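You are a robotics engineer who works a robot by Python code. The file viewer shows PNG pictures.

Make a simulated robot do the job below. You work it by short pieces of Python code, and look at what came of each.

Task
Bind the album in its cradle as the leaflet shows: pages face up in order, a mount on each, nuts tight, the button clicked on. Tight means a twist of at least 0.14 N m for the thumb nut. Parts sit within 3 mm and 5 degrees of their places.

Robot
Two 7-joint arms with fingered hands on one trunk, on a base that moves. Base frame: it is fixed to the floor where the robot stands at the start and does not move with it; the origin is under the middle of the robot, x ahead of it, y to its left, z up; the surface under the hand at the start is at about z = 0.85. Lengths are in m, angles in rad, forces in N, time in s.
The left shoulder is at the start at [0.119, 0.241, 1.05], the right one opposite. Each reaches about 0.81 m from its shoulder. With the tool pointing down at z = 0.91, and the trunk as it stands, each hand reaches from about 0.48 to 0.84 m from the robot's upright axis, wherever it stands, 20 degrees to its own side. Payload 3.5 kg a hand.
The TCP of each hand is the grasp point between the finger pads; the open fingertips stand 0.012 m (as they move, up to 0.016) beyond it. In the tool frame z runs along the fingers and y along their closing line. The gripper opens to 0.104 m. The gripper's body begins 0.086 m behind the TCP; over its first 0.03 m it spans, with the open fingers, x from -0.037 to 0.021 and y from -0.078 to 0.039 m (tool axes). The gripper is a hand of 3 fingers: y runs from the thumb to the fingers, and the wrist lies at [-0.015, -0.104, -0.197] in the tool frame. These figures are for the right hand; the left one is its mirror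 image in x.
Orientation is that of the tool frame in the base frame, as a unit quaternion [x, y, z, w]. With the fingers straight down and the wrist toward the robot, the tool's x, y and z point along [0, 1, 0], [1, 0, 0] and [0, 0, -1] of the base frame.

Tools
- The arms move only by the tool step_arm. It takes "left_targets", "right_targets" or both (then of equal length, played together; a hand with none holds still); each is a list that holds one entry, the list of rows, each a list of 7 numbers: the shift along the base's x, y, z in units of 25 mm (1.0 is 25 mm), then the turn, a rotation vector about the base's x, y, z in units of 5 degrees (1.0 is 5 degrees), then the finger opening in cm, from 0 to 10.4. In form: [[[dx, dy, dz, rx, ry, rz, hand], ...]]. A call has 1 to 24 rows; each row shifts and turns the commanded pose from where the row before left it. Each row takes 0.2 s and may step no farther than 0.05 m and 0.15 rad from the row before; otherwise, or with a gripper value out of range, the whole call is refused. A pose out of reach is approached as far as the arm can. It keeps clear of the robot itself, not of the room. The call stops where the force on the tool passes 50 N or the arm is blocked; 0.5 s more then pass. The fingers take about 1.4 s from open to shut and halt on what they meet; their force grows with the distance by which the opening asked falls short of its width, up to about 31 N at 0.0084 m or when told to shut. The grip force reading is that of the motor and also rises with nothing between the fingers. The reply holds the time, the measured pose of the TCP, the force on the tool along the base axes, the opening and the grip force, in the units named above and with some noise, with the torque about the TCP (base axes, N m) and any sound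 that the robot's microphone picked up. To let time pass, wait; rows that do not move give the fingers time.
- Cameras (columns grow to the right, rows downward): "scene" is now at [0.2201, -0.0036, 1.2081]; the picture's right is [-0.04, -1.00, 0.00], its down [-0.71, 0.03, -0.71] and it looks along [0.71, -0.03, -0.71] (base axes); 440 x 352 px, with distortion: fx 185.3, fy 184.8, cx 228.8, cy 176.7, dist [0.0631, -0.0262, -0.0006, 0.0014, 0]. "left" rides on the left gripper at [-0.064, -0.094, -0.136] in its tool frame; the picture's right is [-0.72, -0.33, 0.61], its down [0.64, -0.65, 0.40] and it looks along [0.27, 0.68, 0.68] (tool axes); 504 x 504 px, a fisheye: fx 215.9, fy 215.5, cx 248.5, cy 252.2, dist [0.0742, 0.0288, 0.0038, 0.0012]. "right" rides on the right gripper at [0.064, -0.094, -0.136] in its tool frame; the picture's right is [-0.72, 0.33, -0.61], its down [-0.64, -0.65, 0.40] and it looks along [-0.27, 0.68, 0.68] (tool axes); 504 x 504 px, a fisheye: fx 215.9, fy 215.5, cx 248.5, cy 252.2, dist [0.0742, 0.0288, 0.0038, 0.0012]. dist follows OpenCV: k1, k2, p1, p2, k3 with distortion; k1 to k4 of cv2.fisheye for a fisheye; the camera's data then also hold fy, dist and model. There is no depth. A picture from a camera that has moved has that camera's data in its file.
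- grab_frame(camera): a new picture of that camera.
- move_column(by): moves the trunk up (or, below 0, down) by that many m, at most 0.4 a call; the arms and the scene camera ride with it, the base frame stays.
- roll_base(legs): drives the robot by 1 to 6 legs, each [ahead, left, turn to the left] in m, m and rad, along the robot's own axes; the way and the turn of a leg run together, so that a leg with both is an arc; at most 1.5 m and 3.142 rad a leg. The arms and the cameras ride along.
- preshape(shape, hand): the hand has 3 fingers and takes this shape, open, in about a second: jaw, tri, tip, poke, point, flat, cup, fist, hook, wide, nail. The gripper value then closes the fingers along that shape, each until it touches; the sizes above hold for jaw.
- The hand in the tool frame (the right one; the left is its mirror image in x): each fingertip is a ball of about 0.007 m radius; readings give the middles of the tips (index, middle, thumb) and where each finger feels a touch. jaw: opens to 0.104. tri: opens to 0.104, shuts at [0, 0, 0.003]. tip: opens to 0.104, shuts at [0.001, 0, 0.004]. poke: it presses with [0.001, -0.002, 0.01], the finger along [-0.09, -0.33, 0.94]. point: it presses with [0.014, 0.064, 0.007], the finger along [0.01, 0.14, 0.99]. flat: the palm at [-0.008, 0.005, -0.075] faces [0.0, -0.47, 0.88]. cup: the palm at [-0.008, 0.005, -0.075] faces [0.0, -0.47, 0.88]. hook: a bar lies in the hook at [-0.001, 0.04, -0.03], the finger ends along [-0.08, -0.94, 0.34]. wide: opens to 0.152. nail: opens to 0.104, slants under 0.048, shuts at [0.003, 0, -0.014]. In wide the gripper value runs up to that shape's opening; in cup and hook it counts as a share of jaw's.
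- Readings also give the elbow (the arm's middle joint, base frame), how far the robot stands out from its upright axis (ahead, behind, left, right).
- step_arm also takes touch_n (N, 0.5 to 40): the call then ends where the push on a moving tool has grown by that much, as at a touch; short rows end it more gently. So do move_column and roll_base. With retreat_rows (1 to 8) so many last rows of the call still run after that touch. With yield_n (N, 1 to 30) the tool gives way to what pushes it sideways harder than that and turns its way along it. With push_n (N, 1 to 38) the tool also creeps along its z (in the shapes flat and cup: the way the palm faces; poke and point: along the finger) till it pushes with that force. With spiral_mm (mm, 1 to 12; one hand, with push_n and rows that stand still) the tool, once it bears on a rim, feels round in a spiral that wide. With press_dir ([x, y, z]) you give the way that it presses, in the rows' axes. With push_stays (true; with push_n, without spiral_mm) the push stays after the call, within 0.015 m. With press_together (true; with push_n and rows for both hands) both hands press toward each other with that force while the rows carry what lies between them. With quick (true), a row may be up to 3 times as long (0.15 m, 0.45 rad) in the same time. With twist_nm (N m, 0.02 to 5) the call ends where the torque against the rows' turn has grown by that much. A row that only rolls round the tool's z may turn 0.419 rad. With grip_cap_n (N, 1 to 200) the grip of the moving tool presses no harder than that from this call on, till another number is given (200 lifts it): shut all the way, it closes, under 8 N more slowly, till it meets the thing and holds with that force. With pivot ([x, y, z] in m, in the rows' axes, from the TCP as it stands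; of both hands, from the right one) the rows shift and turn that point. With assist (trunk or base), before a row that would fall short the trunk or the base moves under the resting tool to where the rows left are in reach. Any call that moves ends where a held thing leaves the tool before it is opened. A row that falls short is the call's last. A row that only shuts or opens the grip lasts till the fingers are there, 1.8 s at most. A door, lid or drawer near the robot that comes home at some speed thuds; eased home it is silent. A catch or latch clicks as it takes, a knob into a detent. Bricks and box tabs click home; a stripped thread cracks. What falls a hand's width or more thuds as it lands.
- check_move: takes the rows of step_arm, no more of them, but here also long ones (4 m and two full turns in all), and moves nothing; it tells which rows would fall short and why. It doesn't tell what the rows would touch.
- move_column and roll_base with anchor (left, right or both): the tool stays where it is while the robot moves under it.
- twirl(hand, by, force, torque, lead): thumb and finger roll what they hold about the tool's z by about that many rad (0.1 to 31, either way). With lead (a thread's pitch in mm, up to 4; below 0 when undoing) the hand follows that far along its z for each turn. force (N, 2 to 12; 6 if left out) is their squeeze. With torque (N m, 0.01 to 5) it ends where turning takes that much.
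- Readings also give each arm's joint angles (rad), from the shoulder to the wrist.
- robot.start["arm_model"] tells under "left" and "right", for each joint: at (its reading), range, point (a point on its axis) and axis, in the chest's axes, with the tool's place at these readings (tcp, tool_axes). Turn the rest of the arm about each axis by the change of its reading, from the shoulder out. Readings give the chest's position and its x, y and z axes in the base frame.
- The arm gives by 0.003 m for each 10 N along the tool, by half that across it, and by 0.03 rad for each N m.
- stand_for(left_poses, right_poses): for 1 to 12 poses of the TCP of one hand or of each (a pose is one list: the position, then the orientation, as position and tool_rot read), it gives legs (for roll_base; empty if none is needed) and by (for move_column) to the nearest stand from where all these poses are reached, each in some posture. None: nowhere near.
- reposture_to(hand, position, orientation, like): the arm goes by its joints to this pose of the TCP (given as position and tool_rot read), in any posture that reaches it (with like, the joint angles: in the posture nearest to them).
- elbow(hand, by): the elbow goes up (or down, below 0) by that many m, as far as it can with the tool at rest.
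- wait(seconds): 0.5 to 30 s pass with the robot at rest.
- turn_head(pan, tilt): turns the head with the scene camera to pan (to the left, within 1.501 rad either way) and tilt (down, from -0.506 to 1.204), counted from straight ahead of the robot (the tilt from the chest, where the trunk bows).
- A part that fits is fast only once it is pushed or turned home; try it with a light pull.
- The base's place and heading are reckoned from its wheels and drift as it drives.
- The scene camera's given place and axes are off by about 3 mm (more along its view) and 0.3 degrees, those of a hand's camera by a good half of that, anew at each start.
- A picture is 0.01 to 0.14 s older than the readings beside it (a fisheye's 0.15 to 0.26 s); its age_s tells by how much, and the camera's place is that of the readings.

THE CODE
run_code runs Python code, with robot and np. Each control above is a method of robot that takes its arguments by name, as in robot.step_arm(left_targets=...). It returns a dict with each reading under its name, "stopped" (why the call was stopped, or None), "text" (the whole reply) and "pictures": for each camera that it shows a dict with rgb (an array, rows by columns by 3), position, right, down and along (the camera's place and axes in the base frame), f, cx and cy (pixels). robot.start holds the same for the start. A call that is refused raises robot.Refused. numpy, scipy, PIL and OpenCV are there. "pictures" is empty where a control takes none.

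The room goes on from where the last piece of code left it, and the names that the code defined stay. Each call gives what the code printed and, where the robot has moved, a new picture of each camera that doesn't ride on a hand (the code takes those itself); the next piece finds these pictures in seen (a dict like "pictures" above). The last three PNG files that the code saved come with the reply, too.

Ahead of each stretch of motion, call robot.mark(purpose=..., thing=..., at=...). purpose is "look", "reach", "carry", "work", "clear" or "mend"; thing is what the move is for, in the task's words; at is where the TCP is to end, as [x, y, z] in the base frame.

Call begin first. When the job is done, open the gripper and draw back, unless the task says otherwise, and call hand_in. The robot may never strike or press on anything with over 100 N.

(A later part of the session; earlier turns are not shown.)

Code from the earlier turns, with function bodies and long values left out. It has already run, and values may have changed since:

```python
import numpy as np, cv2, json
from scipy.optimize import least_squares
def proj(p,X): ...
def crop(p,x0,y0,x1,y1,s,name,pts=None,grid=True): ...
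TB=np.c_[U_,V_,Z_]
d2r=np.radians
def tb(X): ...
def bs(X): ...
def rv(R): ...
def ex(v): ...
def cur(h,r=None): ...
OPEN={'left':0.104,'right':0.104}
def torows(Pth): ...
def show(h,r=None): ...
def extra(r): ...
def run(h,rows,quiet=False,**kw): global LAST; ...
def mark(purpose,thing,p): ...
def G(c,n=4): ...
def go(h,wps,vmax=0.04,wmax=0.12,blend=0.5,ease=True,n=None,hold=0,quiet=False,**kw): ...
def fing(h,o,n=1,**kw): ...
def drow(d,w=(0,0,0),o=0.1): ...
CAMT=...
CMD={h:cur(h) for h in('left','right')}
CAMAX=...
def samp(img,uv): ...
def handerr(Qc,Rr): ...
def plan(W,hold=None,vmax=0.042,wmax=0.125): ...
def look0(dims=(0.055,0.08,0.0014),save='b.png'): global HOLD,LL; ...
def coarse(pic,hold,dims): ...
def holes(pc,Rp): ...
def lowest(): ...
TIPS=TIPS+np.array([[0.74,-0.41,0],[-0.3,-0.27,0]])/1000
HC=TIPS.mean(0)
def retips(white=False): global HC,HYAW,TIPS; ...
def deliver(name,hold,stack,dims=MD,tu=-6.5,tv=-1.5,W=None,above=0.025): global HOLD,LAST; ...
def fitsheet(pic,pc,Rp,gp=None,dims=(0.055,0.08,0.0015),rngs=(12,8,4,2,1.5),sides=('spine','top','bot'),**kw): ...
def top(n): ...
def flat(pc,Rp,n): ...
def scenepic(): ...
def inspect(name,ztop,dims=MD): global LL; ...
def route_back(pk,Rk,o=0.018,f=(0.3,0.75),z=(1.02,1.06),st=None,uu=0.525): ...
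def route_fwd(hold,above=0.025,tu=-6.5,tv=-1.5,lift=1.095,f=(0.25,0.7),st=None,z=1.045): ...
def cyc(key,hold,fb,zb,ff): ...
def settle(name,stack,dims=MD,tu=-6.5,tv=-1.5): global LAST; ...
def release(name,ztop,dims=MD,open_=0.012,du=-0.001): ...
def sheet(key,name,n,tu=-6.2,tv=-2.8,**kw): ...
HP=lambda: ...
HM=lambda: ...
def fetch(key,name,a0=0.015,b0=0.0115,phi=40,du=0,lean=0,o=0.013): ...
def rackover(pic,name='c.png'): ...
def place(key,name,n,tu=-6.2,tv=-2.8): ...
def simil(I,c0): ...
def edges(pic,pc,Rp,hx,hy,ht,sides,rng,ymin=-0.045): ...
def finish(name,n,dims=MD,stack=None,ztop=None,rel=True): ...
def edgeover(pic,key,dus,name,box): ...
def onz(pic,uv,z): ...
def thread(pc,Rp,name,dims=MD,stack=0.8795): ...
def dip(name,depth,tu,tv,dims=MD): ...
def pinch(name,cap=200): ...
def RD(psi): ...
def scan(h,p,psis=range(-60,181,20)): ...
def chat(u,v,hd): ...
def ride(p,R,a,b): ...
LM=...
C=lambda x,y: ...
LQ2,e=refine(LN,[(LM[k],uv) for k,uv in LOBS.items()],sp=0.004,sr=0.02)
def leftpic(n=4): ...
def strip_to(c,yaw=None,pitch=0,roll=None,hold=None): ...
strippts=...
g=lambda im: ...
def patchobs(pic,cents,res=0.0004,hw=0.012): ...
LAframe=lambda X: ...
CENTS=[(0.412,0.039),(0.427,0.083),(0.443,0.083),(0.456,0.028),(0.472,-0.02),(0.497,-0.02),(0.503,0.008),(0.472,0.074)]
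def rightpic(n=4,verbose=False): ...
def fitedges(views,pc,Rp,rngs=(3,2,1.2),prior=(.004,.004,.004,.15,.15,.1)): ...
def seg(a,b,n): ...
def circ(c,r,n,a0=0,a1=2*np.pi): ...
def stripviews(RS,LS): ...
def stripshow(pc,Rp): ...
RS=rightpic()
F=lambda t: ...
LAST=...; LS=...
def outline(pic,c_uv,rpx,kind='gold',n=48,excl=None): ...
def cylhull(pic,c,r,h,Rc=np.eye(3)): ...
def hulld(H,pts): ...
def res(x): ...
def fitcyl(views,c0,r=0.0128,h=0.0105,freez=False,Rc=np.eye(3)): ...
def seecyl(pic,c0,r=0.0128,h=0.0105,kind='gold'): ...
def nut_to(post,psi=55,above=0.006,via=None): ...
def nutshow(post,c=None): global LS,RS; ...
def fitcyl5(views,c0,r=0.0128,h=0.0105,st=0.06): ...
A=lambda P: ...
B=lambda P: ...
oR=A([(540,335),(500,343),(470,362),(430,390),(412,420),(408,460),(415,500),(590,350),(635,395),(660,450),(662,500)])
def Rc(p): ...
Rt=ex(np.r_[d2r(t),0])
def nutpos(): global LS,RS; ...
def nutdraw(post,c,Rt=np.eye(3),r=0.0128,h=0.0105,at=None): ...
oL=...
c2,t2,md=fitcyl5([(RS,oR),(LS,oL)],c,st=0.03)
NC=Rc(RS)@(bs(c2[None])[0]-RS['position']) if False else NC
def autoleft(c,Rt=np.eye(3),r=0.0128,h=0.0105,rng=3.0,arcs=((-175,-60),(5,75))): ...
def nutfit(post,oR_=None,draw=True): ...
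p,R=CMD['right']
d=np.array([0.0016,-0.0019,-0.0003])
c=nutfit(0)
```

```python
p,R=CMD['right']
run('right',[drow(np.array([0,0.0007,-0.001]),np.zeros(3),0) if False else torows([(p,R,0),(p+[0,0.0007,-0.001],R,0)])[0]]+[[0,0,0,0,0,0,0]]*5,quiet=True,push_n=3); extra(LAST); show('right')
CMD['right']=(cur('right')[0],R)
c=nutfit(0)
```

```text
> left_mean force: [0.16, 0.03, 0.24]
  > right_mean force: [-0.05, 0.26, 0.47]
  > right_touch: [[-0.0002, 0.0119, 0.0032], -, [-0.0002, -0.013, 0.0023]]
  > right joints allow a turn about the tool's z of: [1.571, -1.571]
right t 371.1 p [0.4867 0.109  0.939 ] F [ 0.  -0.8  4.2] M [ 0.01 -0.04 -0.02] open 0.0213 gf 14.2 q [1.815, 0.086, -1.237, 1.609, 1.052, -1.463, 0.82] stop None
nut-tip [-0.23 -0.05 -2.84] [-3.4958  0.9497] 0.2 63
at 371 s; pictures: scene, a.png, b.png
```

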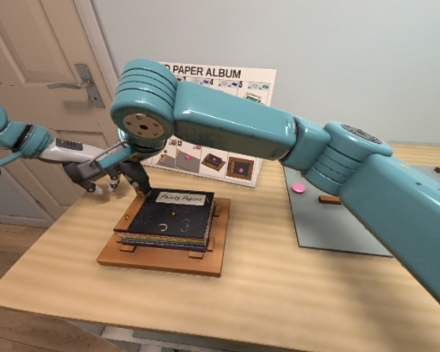

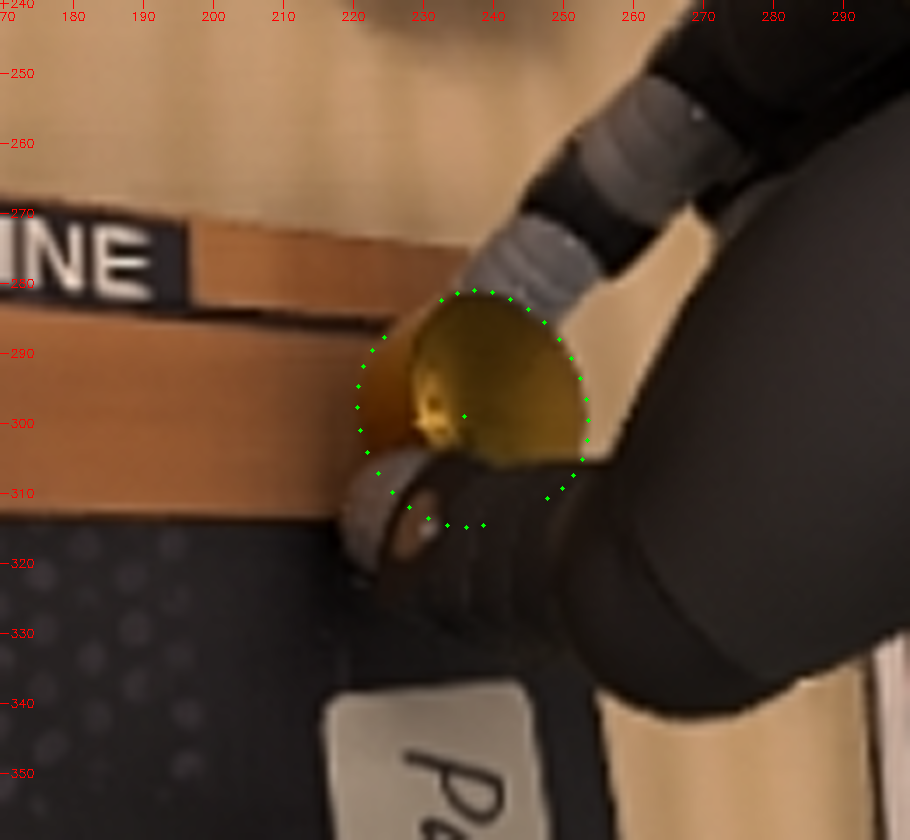

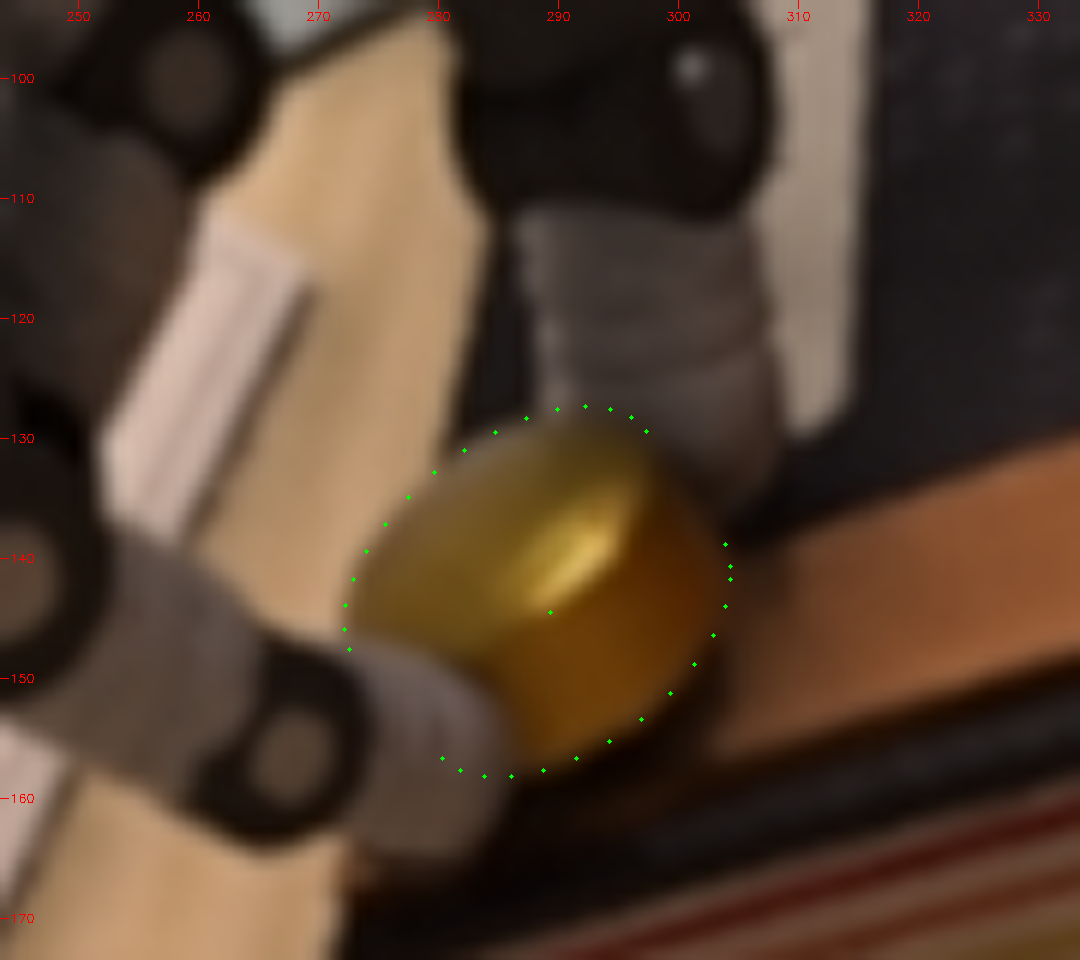

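```python
c_before=c.copy(); mark('work','thumb nut',CMD['right'][0]-[0,0,0.005])
LAST=robot.twirl(hand='right',by=6.3,force=8,torque=0.1,lead=2.0); extra(LAST); show('right'); print(LAST['right_fingertips']); print([l for l in LAST['text'].split('\n') if not l.startswith(('left','right_','chest','head','trunk','robot x','stands'))])
def nutfit2(post,c0,draw=True):
    global RS,LS
    RS=rightpic(4); LS=leftpic(); c=np.r_[TIPS[post][:2],c0[2]]
    for k in range(3):
        oL=autoleft(c,rng=3.5-k)
        f=lambda z: hulld(cylhull(LS,np.r_[c[:2],z[0]],0.0128,0.0105),oL)
        s=least_squares(f,[c[2]],x_scale=1e-3,loss='soft_l1',f_scale=0.4,jac=lambda z: ((f(z+1e-4)-f(z-1e-4))/2e-4)[:,None]); c[2]=s.x[0]
    print('nut bottom - tip',round((c[2]-0.9342)*1e3,2),'med',round(float(np.median(np.abs(s.fun))),2),len(oL))
    if draw: nutdraw(post,c)
    return c
c=nutfit2(0,c-[0,0,0.001])
```

```text
> fingers rolled: 6.405
  > strokes: 10
right t 391.6 p [0.486  0.1091 0.9352] F [ 0.8 -0.5  0.3] M [ 0.02 -0.    0.01] open 0.0253 gf 0.1 q [1.81, 0.087, -1.243, 1.611, 1.049, -1.461, 0.819] stop None
[[0.0082, 0.0199, 0.0038], [-0.0084, -0.003, -0.0512], [-0.0087, -0.0203, 0.003]]
['time: 391.6', 'fingers rolled: 6.405', 'strokes: 10']
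nut bottom - tip -4.1 med 0.28 63
at 392 s; pictures: scene, a.png, b.png
```

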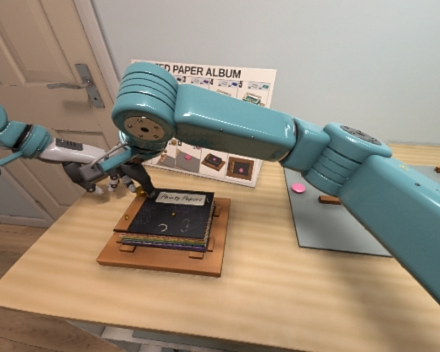

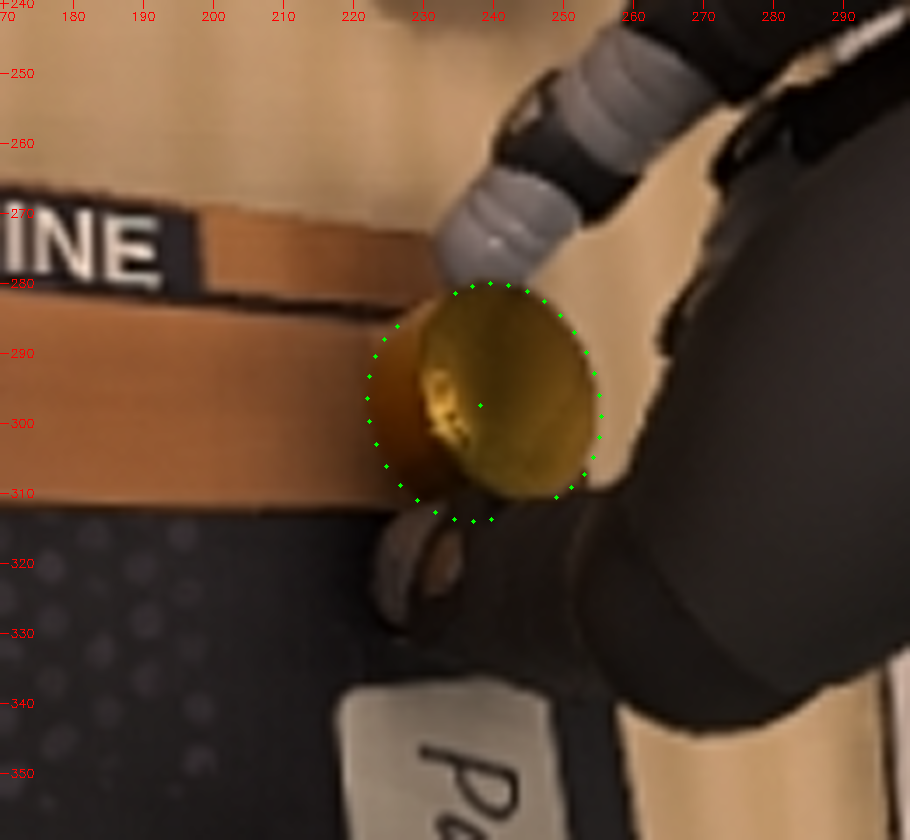

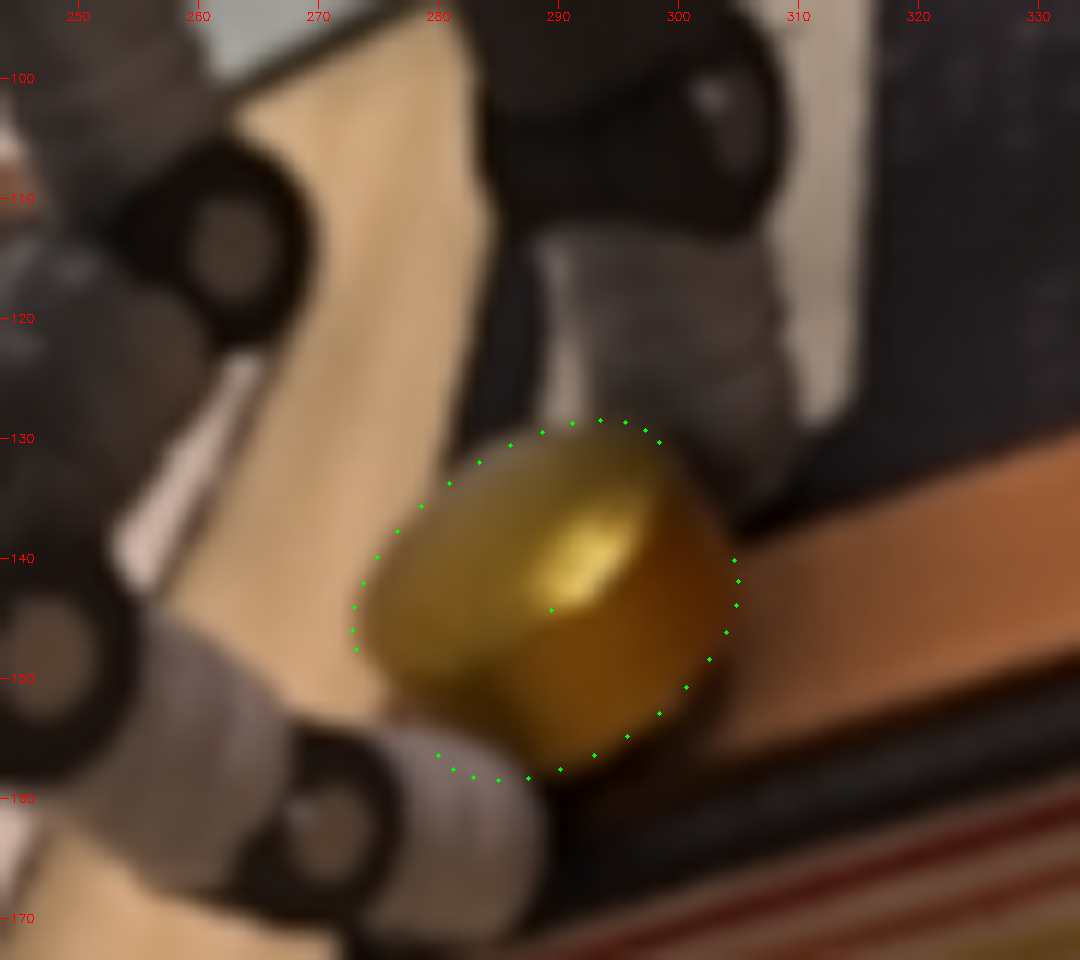

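```python
def tw(by,**kw):
    global LAST
    LAST=robot.twirl(hand='right',by=by,**kw); show('right'); print(LAST['right_fingertips'],LAST.get('right_touch')); print([l for l in LAST['text'].split('\n') if not l.startswith(('left','right_','chest','head','trunk','robot x','stands'))])
    CMD['right']=cur('right'); OPEN['right']=LAST['right_opening']
tw(19,force=9,torque=0.19,lead=0.9)
c=nutfit2(0,c-[0,0,0.003])
```

```text
right t 458.8 p [0.4839 0.1101 0.935 ] F [-1.3 -0.1  2.8] M [-0.06  0.01  0.18] open 0.0305 gf 1.4 q [1.826, -0.021, -1.267, 1.587, 0.902, -1.7, 1.253] stop the twist at the wrist rose to the torque asked for
[[0.0003, 0.0212, 0.0044], [-0.0089, -0.0026, -0.0565], [-0.0039, -0.0228, 0.0028]] [[-0.004, 0.0212, 0.0105], None, [-0.0006, -0.0247, 0.011]]
['time: 458.8', 'fingers rolled: 16.232', 'strokes: 27', 'stopped: the twist at the wrist rose to the torque asked for']
nut bottom - tip -6.91 med 0.42 59
at 459 s; pictures: scene, a.png, b.png
```

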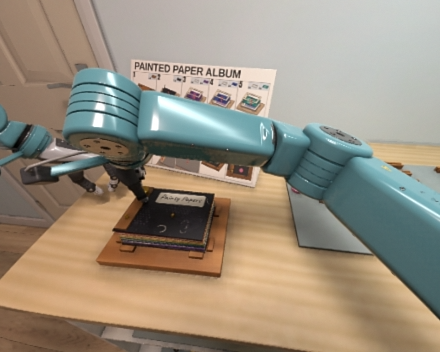

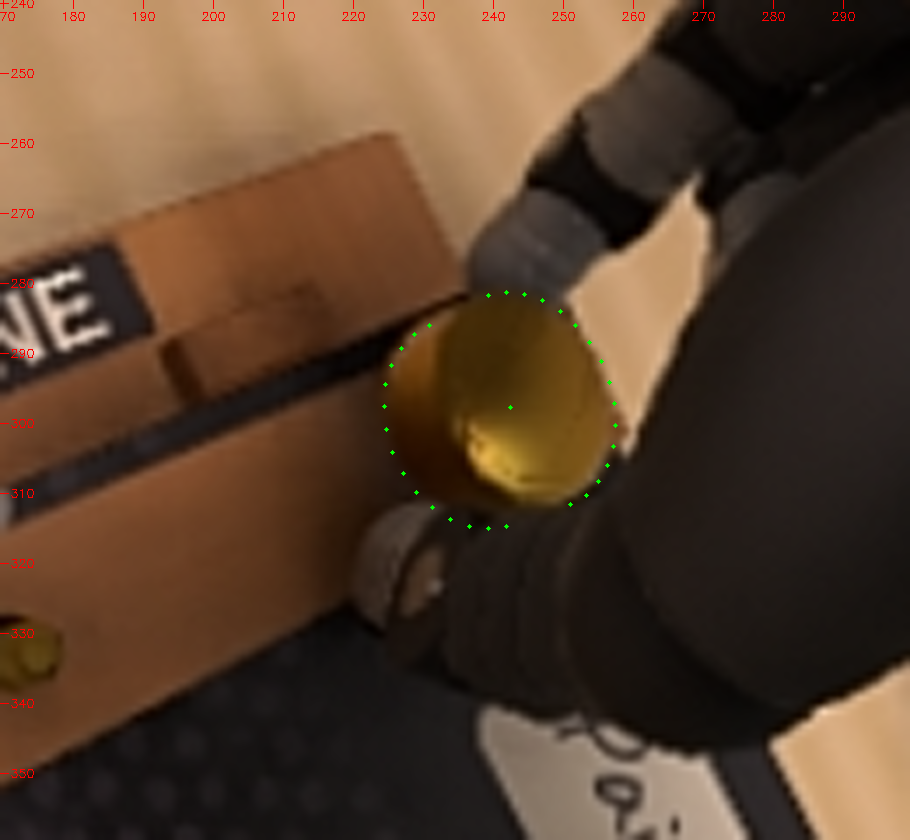

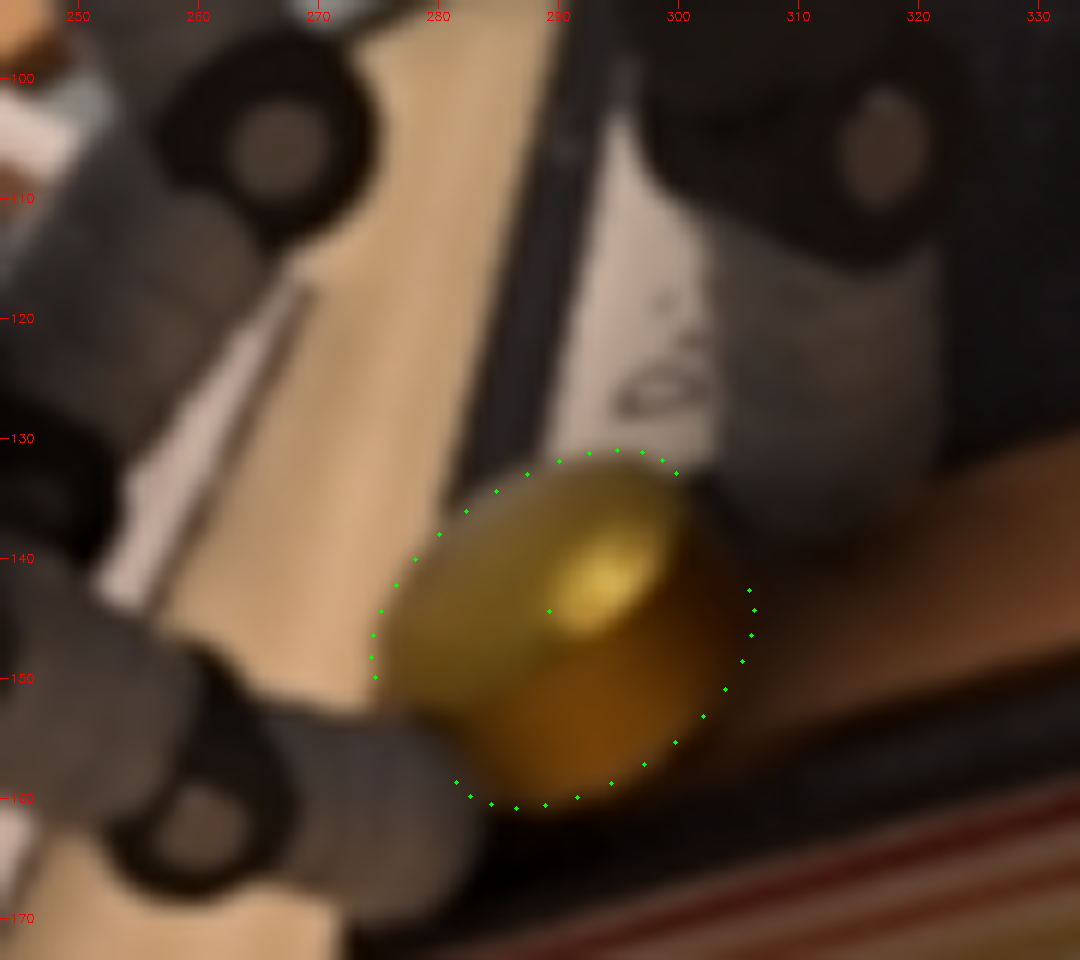

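```python
def realtcp(pic=None):
    pic=pic or RS; p,R=cur('right'); Rr=(TB.T@Rc(pic).T)@np.linalg.inv(np.array(CAMAX['right']).T); return tb(pic['position'])-Rr@CAMT['right'][0],Rr
pr,Rr=realtcp(); p,R=cur('right'); print('real',pr,'reading',p,np.degrees(rv(Rr@R.T)),'psi',np.degrees(np.arctan2(R[1,1],R[0,1])))
def psi_of(R): return np.degrees(np.arctan2(R[1,1],R[0,1]))
mark('mend','thumb nut',p+[0,0,0.0])
W=[(p+[0.001,0,0.005],RD(psi_of(R)+3),0.034),([0.4865,0.109,p[2]+0.005],RD(102),0.034)]
if plan(W,None,0.01,0.14):
    go('right',W,vmax=0.005,wmax=0.14,blend=0.15,quiet=True); extra(LAST); show('right'); print(LAST['right_fingertips'])
    c=nutfit2(0,c); pr,Rr=realtcp(); print('real - post',(pr-TIPS[0])*1e3,'reading',cur('right')[0])
    crop(LS,250,90,415,200,7,'c.png')
```

```text
real [0.4871 0.1119 0.9328] reading [0.4839 0.1101 0.935 ] [-0.4749 -0.2438  1.0729] psi 30.857782267811313
11 rows {'hand-leaf': (0.163, 1), 'hand-rack': (0.945, 1), 'hand-table': (0.041, 1)} 
 arm {'leaf': (0.201, 11), 'rack': (1.0, 0), 'table': (0.177, 10)}
every row is in reach
right fingertips at the last pose, as now bent (base frame): [[0.432, 0.238, 0.935], [0.451, 0.221, 0.995], [0.455, 0.202, 0.937]]
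  > right joints allow a turn about the tool's z of: [2.269, -0.873]
right t 461.6 p [0.4869 0.1097 0.9392] F [-0.2  0.3 -0.1] M [-0.01  0.    0.02] open 0.0358 gf 0.0 q [1.74, 0.068, -1.086, 1.326, 1.492, -1.37, -0.25] stop None
[[-0.0001, 0.0236, 0.0042], [-0.0087, -0.0038, -0.0468], [-0.0001, -0.0244, 0.002]]
nut bottom - tip -6.47 med 0.52 47
real - post [0.8229 5.2954 5.1617] reading [0.4869 0.1097 0.9392]
at 462 s; pictures: scene, a.png, b.png, c.png
```

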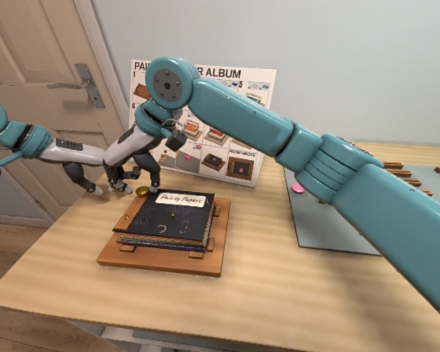

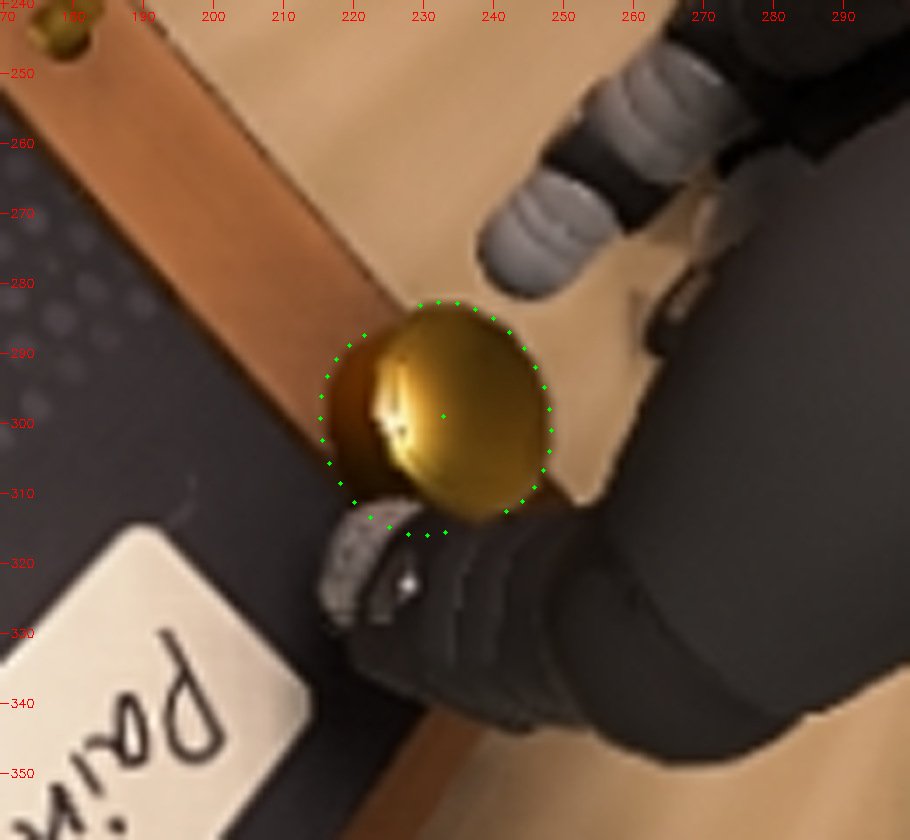

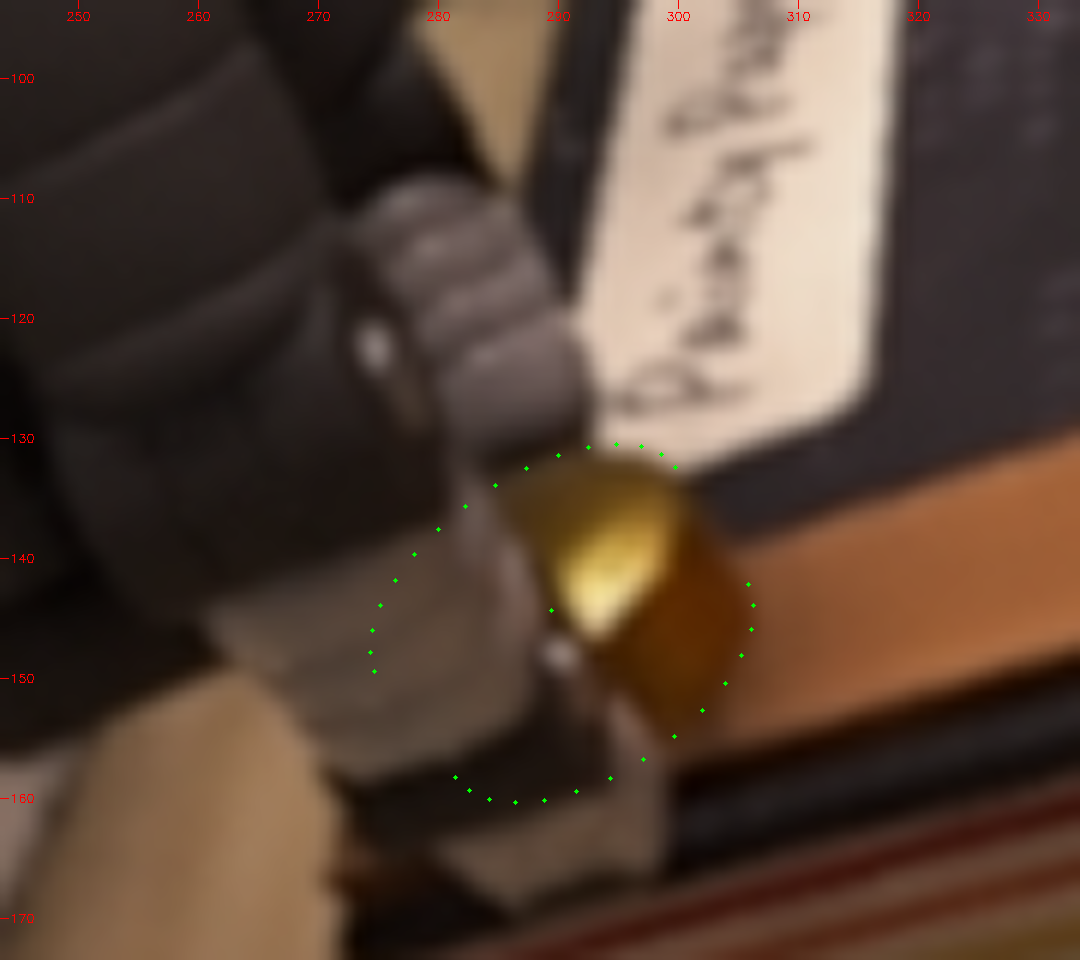

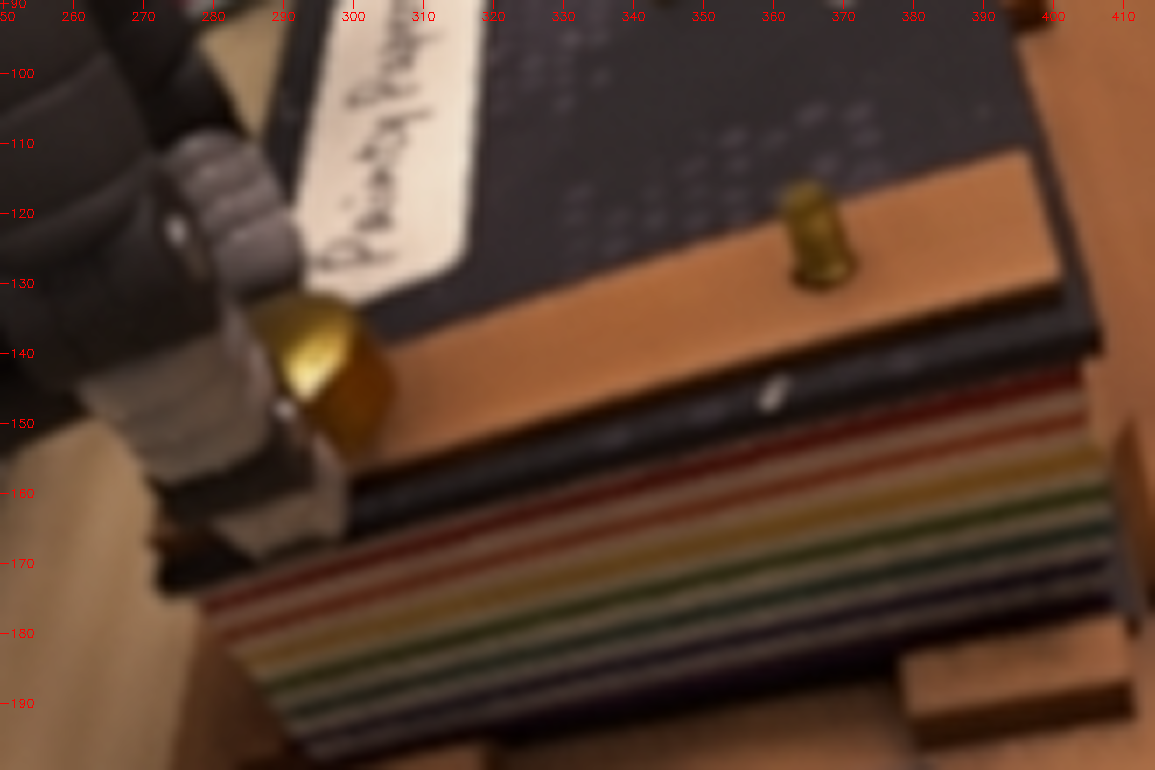

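```python
p,R=CMD['right']
go('right',[(p+[-0.0008,-0.0042,-0.0008],R,0.034),(p+[-0.0008,-0.0042,-0.003],R,0.034)],vmax=0.004,blend=0.2,quiet=True); show('right'); print(LAST.get('right_touch'))
RS=rightpic(); pr,Rr=realtcp(); print('real - post',(pr-TIPS[0])*1e3)
LS=leftpic(); nutdraw(0,np.r_[TIPS[0][:2],0.9272])
```

```text
right t 462.6 p [0.4878 0.1042 0.9369] F [-1.2  0.1 -1. ] M [ 0.01 -0.    0.01] open 0.0358 gf 0.2 q [1.73, 0.086, -1.087, 1.356, 1.487, -1.37, -0.239] stop None
None
real - post [0.0374 0.9813 3.6485]
at 463 s; pictures: scene, a.png, b.png
```

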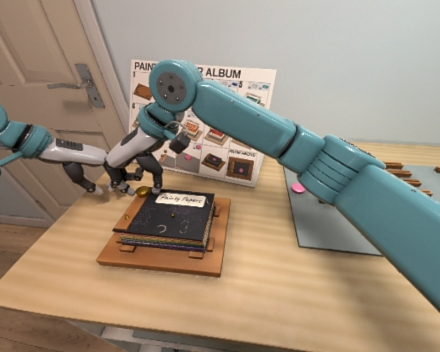

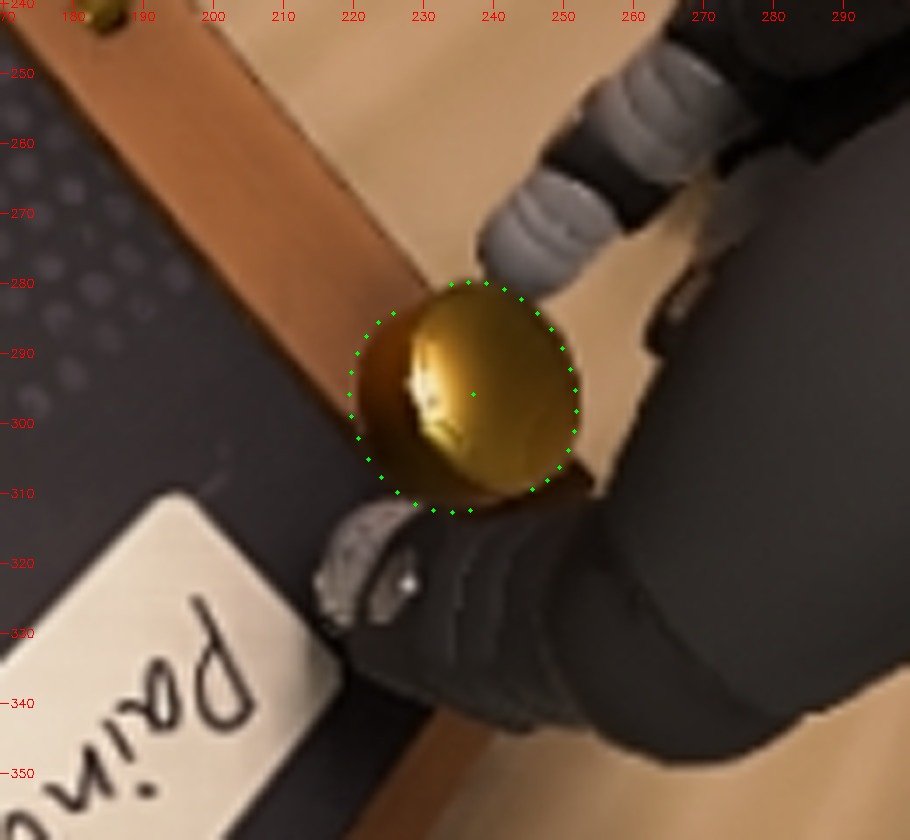

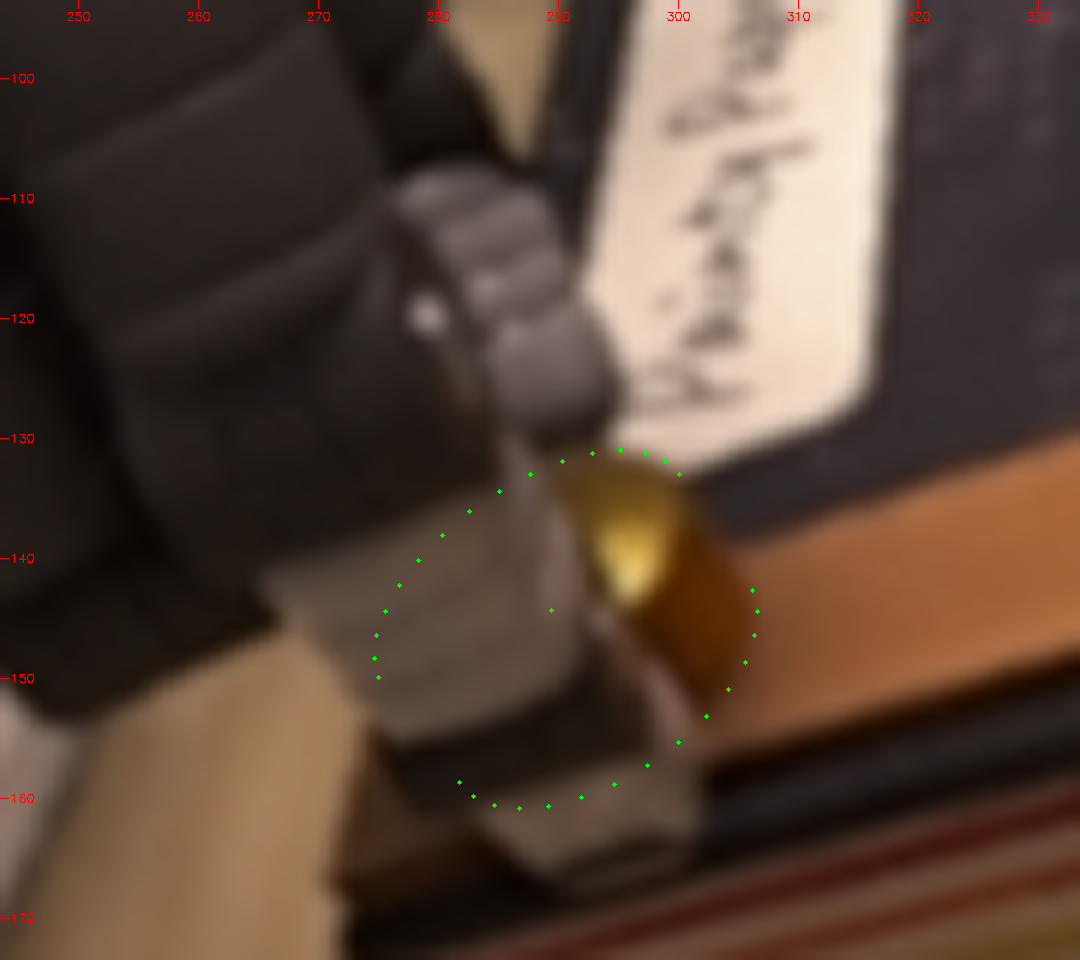

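```python
def Mz(n=3):
    global LAST
    ms=[]
    for i in range(n):
        r=robot.check_move(right_targets=[[[0,0,0,0,0,0,0]]]) if False else None
    return LAST['right_moment'][2]
p,R=CMD['right']; mark('work','thumb nut',p-[0,0,0.001])
go('right',[(p+[0,0,-0.0008],R,0.034)],n=1,ease=False,quiet=True)
fing('right',0.0,1,quiet=True,grip_cap_n=25); fing('right',0.0,3,quiet=True); extra(LAST); show('right'); print(LAST['right_fingertips'],LAST['right_moment'])
T=LAST.get('right_touch',[])
if len(T)==3 and isinstance(T[0],list) and isinstance(T[2],list) and max(T[0][2],T[2][2])<0.007:
    run('right',[[0,0,0,0,0,-0.4,0]]*18,quiet=True,twist_nm=0.17); extra(LAST); show('right'); CMD['right']=cur('right'); print(LAST['right_fingertips'],'psi',psi_of(cur('right')[1]))
    RS=rightpic(); LS=leftpic(); nutdraw(0,np.r_[TIPS[0][:2],0.9272])
```

```text
> left_mean force: [-0.08, -0.07, -0.22]
  > right_mean force: [-1.08, -1.26, -0.3]
  > right_touch: [[0.0023, 0.0154, 0.0065], -, [-0.0029, -0.0089, 0.0013]]
  > right joints allow a turn about the tool's z of: [2.269, -0.873]
right t 465.3 p [0.483  0.1055 0.9346] F [-5.4 -3.4  0. ] M [0.09 0.1  0.08] open 0.0187 gf 25.1 q [1.723, 0.087, -1.087, 1.365, 1.489, -1.367, -0.237] stop None
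[[0.0036, 0.0154, 0.0046], [-0.0094, -0.0029, -0.0567], [-0.003, -0.0128, 0.0016]] [0.06, 0.12, 0.08]
  > right joints allow a turn about the tool's z of: [2.269, -1.047]
  > stopped in row 6 (right hand): the held thing left the tool; the commanded pose is now the measured one
right t 466.8 p [0.4821 0.1077 0.9388] F [-1.4  1.9  0.1] M [ 0.01 -0.02  0.  ] open 0.0094 gf 25.0 q [1.733, 0.099, -1.103, 1.433, 1.408, -1.349, -0.054] stop stopped in row 6 (right hand): the held thing left the tool; the commanded pose is now the measured one
[[0.0012, 0.0099, 0.0015], [-0.0088, -0.0042, -0.0503], [0.0071, 0.0044, -0.002]] psi 94.56197777611071
few patches
at 467 s; pictures: scene, a.png, b.png
```

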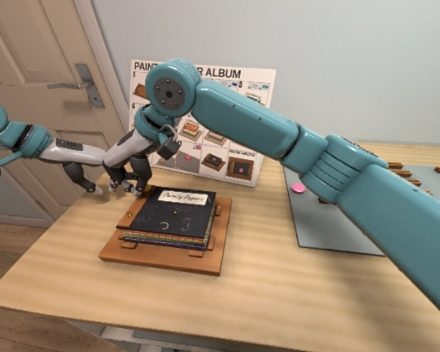

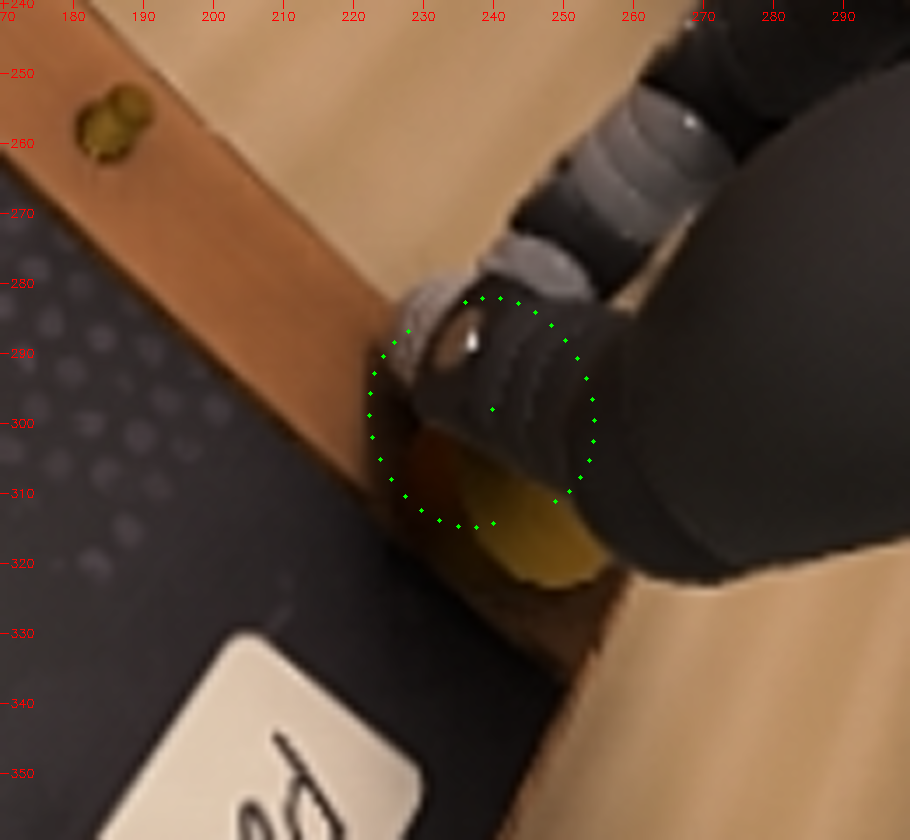

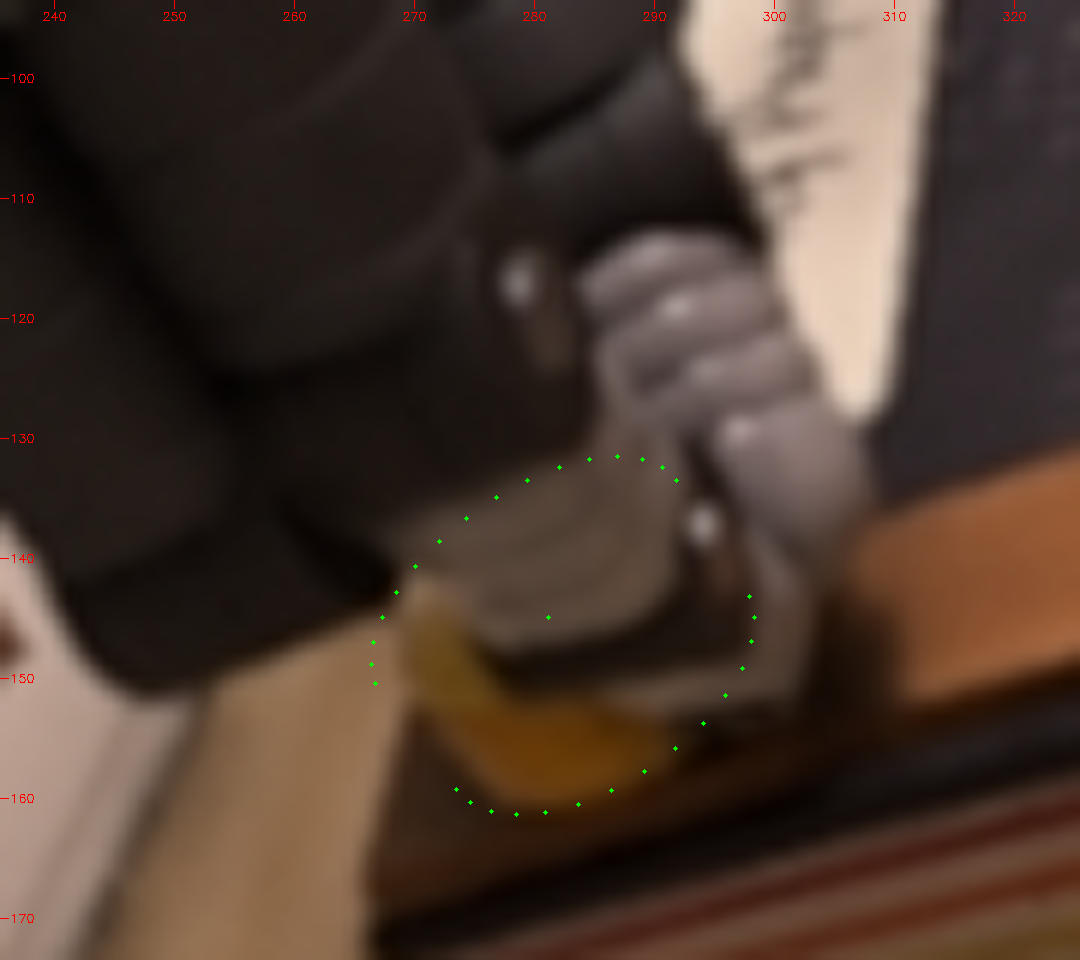

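```python
S=G('scene',5); crop(S,88,175,240,285,7,'a.png',proj(S,bs(np.array(list(LM.values())))))
L=G('left',4); Q=dict(LQ2); Q['rgb']=L['rgb']; Q['rgbf']=L['rgbf']; crop(Q,230,30,460,260,4.5,'b.png',proj(Q,bs(np.array(list(LM.values())))))
Q=G('right',3); crop(Q,40,200,320,480,3.6,'c.png',proj(Q,bs(np.array(list(LM.values())))))
print(LAST['text'])
```

```text
time: 466.8
left_position: [0.4474, 0.3429, 0.8954]
left_tool_rot: [0.893, 0.451, 0.002, 0.001]
left_contact_force: [0.4, -0.2, -0.6]
left_moment: [0.0, 0.0, 0.05]
left_opening: 0.0094
left_finger_force: 0.0
left_shape: jaw
left_fingertips: [[-0.006, 0.0128, 0.0037], [0.0125, 0.0121, 0.004], [0.0003, -0.0125, 0.003]]
left_joint angles: [1.859, 0.806, -1.433, 1.429, 1.922, -1.169, -0.632]
left_elbow: [0.0911, 0.4051, 1.0525]
right_position: [0.4371, 0.2168, 0.9388]
right_tool_rot: [-0.157, 0.988, 0.003, -0.002]
right_contact_force: [-1.8, 1.5, 0.1]
right_moment: [0.01, -0.02, 0.0]
right_opening: 0.0094
right_finger_force: 25.0
right_shape: tip
right_fingertips: [[0.0012, 0.0099, 0.0015], [-0.0088, -0.0042, -0.0503], [0.0071, 0.0044, -0.002]]
right_joint angles: [1.733, 0.099, -1.103, 1.433, 1.408, -1.349, -0.054]
right_elbow: [0.5217, -0.1334, 1.0222]
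right joints allow a turn about the tool's z of: [2.269, -1.047]
trunk travel left (down, up): [-0.148, 0.606]
robot x, y, heading: [0.032, -0.152, 0.566]
stands out: [0.653, 0.24, 0.506, 0.314]
chest position: [0.1208, -0.0988, 1.0545]
chest axes: [[0.8097, 0.5157, -0.28], [-0.5373, 0.8434, -0.0001], [0.2361, 0.1505, 0.96]]
head pan, tilt: [-0.222, 0.7]
stopped in row 6 (right hand): the held thing left the tool; the commanded pose is now the measured one
at 467 s; pictures: a.png, b.png, c.png
```

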